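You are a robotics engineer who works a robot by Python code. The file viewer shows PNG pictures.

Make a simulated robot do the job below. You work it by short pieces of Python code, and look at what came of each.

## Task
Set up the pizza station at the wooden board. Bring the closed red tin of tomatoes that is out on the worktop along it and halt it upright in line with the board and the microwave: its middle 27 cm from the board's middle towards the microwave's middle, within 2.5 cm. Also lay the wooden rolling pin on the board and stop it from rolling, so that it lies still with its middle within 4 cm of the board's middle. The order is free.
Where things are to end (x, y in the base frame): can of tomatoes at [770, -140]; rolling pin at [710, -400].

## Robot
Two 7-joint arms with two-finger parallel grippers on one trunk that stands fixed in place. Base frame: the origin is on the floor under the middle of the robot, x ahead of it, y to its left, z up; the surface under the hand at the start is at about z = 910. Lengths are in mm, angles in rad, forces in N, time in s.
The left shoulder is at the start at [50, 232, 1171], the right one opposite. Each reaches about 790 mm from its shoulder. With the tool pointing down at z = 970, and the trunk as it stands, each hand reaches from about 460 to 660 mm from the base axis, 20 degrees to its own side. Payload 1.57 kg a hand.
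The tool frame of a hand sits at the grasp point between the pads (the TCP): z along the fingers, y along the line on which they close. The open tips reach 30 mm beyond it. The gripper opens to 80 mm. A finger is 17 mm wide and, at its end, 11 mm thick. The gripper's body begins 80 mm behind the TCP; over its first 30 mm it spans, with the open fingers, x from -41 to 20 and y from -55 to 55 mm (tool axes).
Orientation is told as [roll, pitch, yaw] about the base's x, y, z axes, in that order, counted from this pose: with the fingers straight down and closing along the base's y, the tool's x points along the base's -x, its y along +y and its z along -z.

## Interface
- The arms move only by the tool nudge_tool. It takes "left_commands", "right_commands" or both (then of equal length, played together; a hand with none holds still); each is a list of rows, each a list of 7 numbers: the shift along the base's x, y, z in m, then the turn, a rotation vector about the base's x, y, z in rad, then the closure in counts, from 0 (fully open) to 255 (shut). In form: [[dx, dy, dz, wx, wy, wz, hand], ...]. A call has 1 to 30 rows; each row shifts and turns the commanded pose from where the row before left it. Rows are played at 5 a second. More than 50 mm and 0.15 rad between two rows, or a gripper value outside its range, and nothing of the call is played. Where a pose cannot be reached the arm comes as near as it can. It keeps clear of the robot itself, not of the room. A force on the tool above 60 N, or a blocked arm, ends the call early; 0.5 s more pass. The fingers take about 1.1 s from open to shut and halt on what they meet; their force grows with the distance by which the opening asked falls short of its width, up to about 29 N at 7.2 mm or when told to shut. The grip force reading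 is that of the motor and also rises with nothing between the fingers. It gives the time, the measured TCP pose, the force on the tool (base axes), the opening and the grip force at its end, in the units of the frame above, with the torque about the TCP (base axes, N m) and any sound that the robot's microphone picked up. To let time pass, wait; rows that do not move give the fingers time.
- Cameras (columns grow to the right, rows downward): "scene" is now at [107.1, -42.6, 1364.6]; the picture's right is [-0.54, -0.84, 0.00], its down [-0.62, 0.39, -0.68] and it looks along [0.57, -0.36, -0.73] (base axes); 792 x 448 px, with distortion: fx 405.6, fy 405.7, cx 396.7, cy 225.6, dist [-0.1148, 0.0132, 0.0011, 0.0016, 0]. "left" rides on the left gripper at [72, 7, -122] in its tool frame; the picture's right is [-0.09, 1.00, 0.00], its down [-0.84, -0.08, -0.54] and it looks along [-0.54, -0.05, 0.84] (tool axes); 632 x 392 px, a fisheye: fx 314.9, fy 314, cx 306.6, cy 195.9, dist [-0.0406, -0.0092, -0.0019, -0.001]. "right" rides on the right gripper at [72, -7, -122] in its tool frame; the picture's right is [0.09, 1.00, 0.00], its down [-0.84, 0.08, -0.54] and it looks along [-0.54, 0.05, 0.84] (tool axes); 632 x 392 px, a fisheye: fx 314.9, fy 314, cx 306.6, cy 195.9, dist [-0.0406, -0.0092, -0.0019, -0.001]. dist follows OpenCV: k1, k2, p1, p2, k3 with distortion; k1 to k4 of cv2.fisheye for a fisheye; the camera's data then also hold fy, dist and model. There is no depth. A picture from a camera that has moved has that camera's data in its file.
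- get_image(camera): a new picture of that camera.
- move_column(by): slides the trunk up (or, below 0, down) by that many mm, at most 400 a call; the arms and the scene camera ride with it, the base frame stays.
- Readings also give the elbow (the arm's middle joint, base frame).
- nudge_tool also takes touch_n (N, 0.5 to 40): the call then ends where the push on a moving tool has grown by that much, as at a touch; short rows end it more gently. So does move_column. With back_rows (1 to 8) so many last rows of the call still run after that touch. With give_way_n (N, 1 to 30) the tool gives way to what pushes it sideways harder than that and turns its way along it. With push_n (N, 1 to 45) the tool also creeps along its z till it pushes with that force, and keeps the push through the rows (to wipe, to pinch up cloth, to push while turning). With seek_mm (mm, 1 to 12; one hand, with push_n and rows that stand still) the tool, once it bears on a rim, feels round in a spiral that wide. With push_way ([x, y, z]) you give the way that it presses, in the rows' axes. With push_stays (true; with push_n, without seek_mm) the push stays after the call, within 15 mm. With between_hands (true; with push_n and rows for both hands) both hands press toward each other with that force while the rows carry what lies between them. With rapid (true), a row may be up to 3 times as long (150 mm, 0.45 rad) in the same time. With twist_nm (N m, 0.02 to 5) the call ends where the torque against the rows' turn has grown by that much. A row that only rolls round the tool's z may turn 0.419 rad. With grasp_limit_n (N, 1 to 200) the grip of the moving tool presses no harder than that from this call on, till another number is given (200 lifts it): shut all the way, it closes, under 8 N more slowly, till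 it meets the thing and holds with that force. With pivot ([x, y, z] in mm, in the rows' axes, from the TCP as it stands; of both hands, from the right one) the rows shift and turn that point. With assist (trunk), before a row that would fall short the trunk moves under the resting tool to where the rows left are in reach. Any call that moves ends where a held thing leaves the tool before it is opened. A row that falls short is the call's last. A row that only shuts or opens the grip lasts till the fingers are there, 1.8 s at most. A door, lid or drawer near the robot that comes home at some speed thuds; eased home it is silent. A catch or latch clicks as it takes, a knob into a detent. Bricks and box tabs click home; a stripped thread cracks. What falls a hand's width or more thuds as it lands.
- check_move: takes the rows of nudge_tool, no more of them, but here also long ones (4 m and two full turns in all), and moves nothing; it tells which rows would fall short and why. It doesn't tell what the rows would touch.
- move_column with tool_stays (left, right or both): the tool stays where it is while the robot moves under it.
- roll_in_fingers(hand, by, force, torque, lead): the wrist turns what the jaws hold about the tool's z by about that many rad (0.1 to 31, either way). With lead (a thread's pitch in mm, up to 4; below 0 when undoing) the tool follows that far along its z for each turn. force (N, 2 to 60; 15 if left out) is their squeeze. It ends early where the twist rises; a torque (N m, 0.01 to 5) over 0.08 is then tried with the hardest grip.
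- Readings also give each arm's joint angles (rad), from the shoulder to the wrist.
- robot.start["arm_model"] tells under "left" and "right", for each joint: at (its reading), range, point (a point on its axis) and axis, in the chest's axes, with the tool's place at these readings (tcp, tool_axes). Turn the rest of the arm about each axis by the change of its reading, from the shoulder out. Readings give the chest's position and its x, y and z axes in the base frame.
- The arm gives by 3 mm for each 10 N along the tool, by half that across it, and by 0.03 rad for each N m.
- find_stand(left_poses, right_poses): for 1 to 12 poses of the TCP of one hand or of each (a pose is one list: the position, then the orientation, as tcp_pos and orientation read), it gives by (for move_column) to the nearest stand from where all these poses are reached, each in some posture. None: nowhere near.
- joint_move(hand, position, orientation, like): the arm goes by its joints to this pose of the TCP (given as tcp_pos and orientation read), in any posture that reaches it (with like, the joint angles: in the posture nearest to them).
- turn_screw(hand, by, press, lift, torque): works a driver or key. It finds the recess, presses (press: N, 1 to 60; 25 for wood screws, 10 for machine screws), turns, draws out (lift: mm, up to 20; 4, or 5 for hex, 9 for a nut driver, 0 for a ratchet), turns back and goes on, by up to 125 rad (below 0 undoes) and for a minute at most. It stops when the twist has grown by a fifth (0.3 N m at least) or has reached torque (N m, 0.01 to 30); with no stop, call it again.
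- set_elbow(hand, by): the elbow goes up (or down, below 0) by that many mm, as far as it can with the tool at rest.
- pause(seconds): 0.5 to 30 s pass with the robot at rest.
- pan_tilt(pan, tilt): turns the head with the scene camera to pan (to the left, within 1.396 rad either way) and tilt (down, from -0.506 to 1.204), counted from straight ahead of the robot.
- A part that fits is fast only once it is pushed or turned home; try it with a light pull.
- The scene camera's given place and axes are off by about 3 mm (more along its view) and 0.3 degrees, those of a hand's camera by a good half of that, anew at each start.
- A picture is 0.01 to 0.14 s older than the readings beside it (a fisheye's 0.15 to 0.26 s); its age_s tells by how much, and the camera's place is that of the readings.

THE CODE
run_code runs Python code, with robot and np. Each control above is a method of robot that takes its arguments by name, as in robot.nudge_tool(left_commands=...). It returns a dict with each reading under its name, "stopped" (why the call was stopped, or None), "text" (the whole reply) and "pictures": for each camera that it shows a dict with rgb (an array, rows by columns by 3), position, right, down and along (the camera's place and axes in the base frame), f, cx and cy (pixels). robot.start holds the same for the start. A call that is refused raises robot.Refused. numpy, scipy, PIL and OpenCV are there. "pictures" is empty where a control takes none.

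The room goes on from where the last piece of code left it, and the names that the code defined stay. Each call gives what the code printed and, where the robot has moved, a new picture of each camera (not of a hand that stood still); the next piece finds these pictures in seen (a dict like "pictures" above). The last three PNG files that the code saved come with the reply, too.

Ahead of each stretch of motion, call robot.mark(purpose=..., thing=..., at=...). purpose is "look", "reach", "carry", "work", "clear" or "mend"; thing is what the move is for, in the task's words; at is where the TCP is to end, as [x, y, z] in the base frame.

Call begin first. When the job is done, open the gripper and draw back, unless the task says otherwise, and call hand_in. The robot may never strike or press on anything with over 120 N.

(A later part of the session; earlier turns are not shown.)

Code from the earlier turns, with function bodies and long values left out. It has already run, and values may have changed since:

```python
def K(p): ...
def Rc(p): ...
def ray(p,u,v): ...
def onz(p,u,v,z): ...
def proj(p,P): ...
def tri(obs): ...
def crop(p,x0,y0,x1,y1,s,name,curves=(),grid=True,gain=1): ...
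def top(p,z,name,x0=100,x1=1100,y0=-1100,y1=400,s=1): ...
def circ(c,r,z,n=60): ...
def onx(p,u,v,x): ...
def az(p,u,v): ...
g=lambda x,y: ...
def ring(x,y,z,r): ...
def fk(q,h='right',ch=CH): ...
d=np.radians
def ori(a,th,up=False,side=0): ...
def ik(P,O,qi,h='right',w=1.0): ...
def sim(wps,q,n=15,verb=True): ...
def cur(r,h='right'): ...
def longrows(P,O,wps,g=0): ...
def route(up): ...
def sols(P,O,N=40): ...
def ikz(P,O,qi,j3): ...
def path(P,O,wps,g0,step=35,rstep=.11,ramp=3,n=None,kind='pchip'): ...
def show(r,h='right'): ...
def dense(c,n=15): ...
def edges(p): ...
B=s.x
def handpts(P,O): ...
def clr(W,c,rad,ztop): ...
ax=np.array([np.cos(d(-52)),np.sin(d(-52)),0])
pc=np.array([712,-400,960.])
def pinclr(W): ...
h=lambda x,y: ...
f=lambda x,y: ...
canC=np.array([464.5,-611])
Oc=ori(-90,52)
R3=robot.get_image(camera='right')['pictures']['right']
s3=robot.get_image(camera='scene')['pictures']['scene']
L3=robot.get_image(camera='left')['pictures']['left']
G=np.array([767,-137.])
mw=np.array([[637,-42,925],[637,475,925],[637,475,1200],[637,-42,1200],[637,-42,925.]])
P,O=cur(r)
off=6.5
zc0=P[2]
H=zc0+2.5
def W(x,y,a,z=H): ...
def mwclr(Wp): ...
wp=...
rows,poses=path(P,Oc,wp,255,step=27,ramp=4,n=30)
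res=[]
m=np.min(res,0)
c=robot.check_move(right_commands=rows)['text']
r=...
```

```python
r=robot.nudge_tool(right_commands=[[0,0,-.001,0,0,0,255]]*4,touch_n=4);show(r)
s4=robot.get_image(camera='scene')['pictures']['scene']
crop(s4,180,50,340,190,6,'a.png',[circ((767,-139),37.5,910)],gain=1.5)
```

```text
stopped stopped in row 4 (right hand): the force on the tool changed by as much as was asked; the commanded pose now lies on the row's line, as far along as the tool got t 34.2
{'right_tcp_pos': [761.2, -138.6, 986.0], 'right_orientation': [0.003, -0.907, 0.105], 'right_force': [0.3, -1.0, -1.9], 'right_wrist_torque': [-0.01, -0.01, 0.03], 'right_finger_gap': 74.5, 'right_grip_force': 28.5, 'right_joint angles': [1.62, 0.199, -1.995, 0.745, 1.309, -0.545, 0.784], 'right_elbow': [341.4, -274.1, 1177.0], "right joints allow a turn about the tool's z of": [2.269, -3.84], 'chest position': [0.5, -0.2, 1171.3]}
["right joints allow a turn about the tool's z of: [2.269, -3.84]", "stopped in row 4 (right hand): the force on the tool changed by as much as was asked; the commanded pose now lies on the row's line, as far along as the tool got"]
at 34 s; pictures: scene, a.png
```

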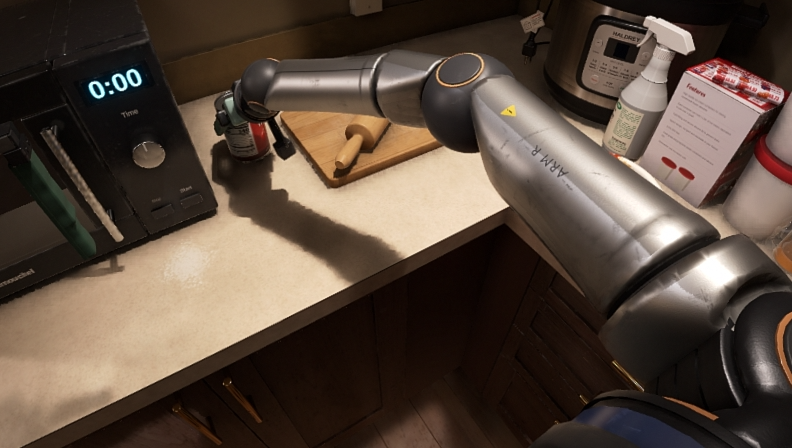

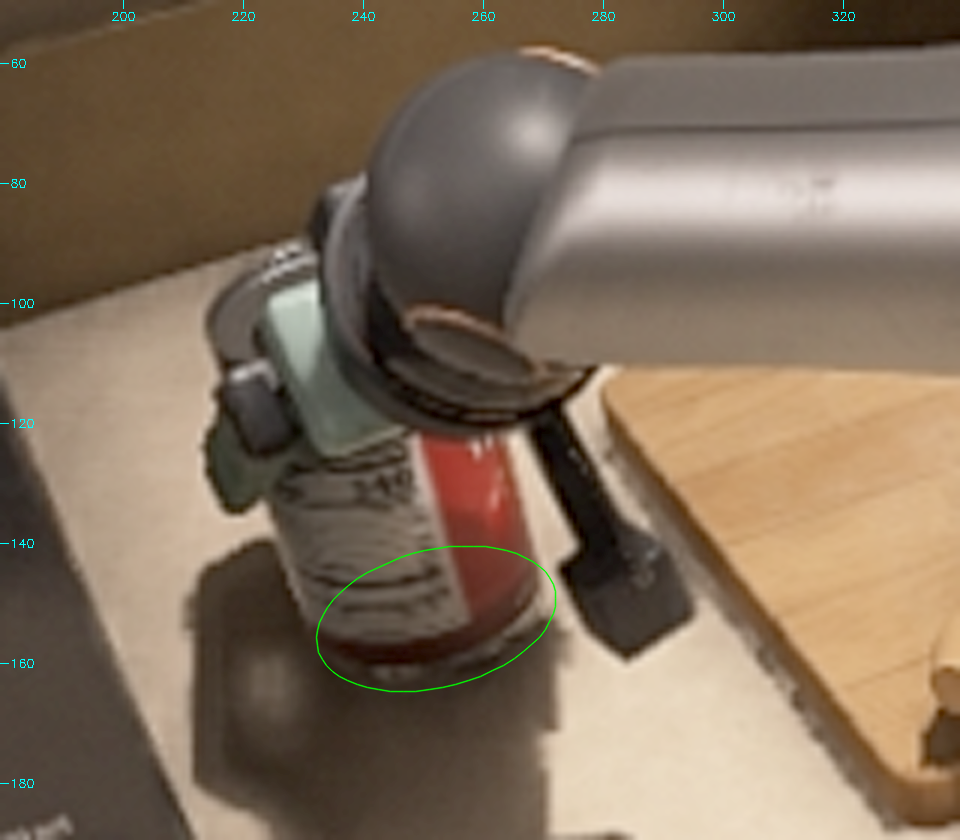

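```python
P,O=cur(r);Oe=ori(6,52);ze=Oe.apply([0,0,-1]);Pe=P-190*ze
rows,poses=path(P,Oe,[(Pe,Oe,0)],0,step=26,ramp=5)
c=robot.check_move(right_commands=rows)['text'];print(len(rows),c,Pe)
if 'every row' in c:
    robot.mark(purpose='clear',thing='tin of tomatoes',at=Pe.tolist())
    r=robot.nudge_tool(right_commands=[[0,0,0,0,0,0,0]]+rows);show(r)
```

```text
13 every row is in reach [ 612.298 -154.25  1102.976]
stopped None t 37.4
{'right_tcp_pos': [612.0, -154.1, 1102.6], 'right_orientation': [0.004, -0.908, 0.105], 'right_force': [0.3, -0.2, 0.0], 'right_wrist_torque': [0.03, -0.04, 0.03], 'right_finger_gap': 80.0, 'right_grip_force': 0.2, 'right_joint angles': [2.056, 0.639, -2.018, 1.728, 1.07, -0.899, 1.251], 'right_elbow': [270.3, -392.2, 1279.6], "right joints allow a turn about the tool's z of": [1.92, -4.538], 'chest position': [1.0, 1.5, 1170.8]}
["right joints allow a turn about the tool's z of: [1.92, -4.538]"]
at 37 s; pictures: scene, right
```

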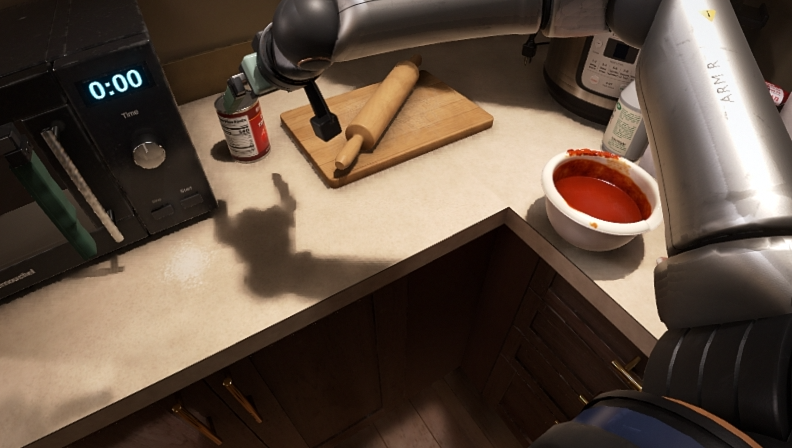

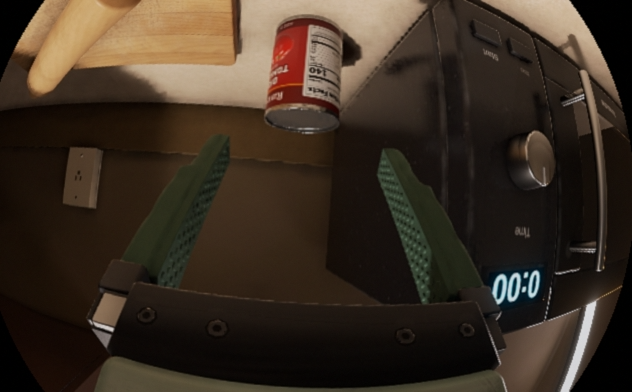

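```python
s5=robot.get_image(camera='scene')['pictures']['scene'];R5=robot.get_image(camera='right')['pictures']['right']
cv=[circ((768,-138),37.5,910),circ((768,-138),37.5,1019)]+[np.array([pc+ax*k]) for k in (-211,0,211)]
crop(s5,190,40,510,200,5,'a.png',cv,gain=1.3)
crop(R5,0,0,460,160,3,'b.png',cv,gain=1.5)
far=tri([(s5,417.5,57.5),(R5,37,92)]);near=onz(s5,339.5,164,960);print(far,near,(far[0]+near)/2)
b=np.array([713,-400]);m=np.array([825,204]);g=b+270*(m-b)/np.linalg.norm(m-b);print(g,np.linalg.norm(g-[768,-138]))
```

```text
(array([ 858.272, -575.754,  951.166]), [array([-0. , -0.1]), array([-0. , -0.1])]) [ 586.058 -238.043  960.   ] [ 722.165 -406.899  955.583]
[ 762.227 -134.526] 6.737868541381602
at 37 s; pictures: a.png, b.png
```

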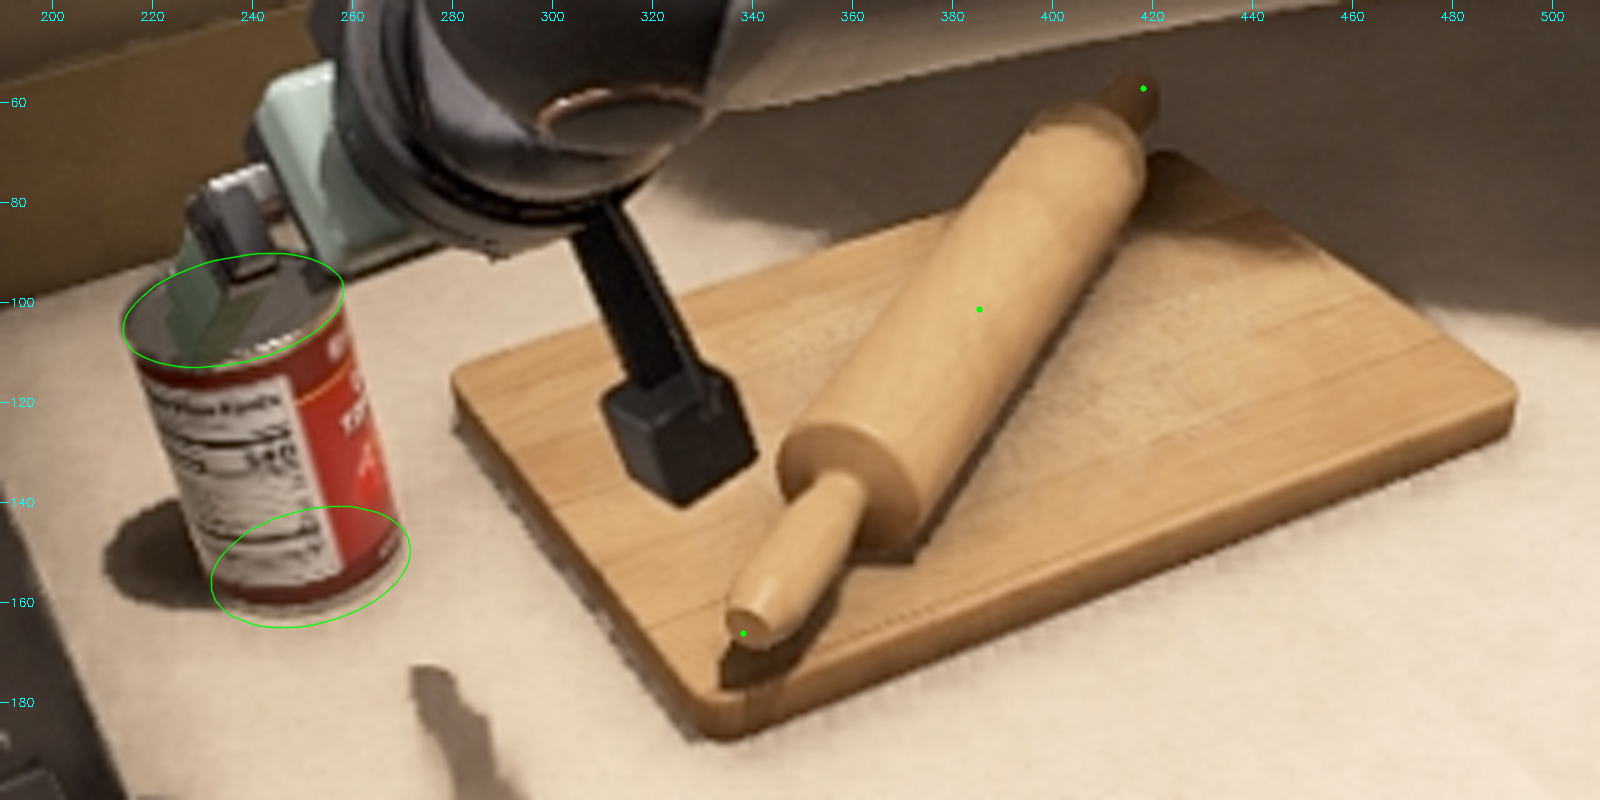

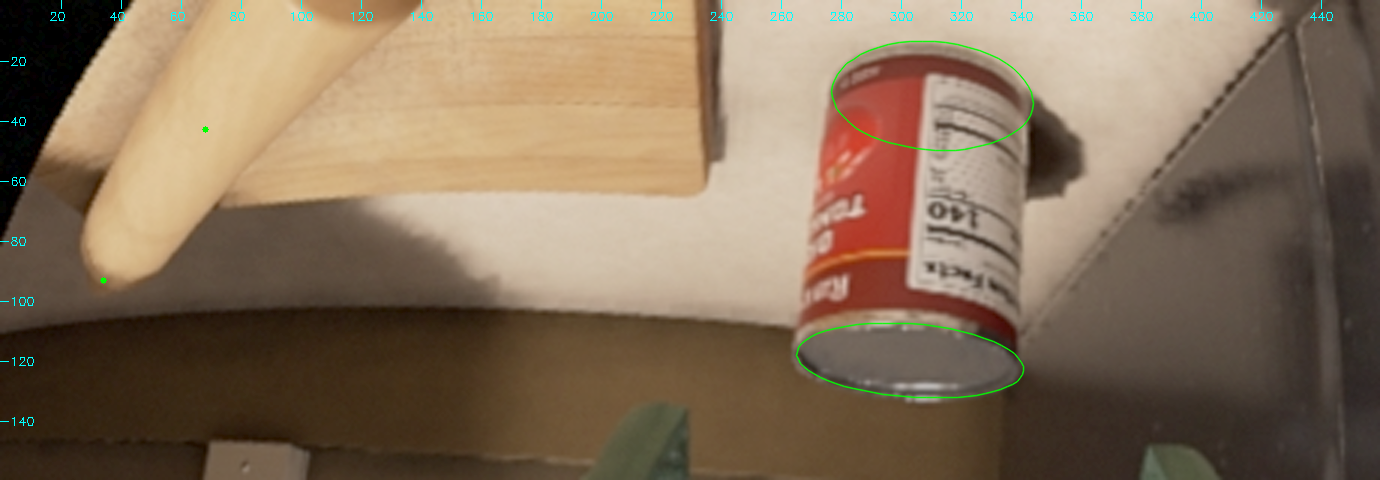

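Request:
hand_in()

```text
Handed in.
```

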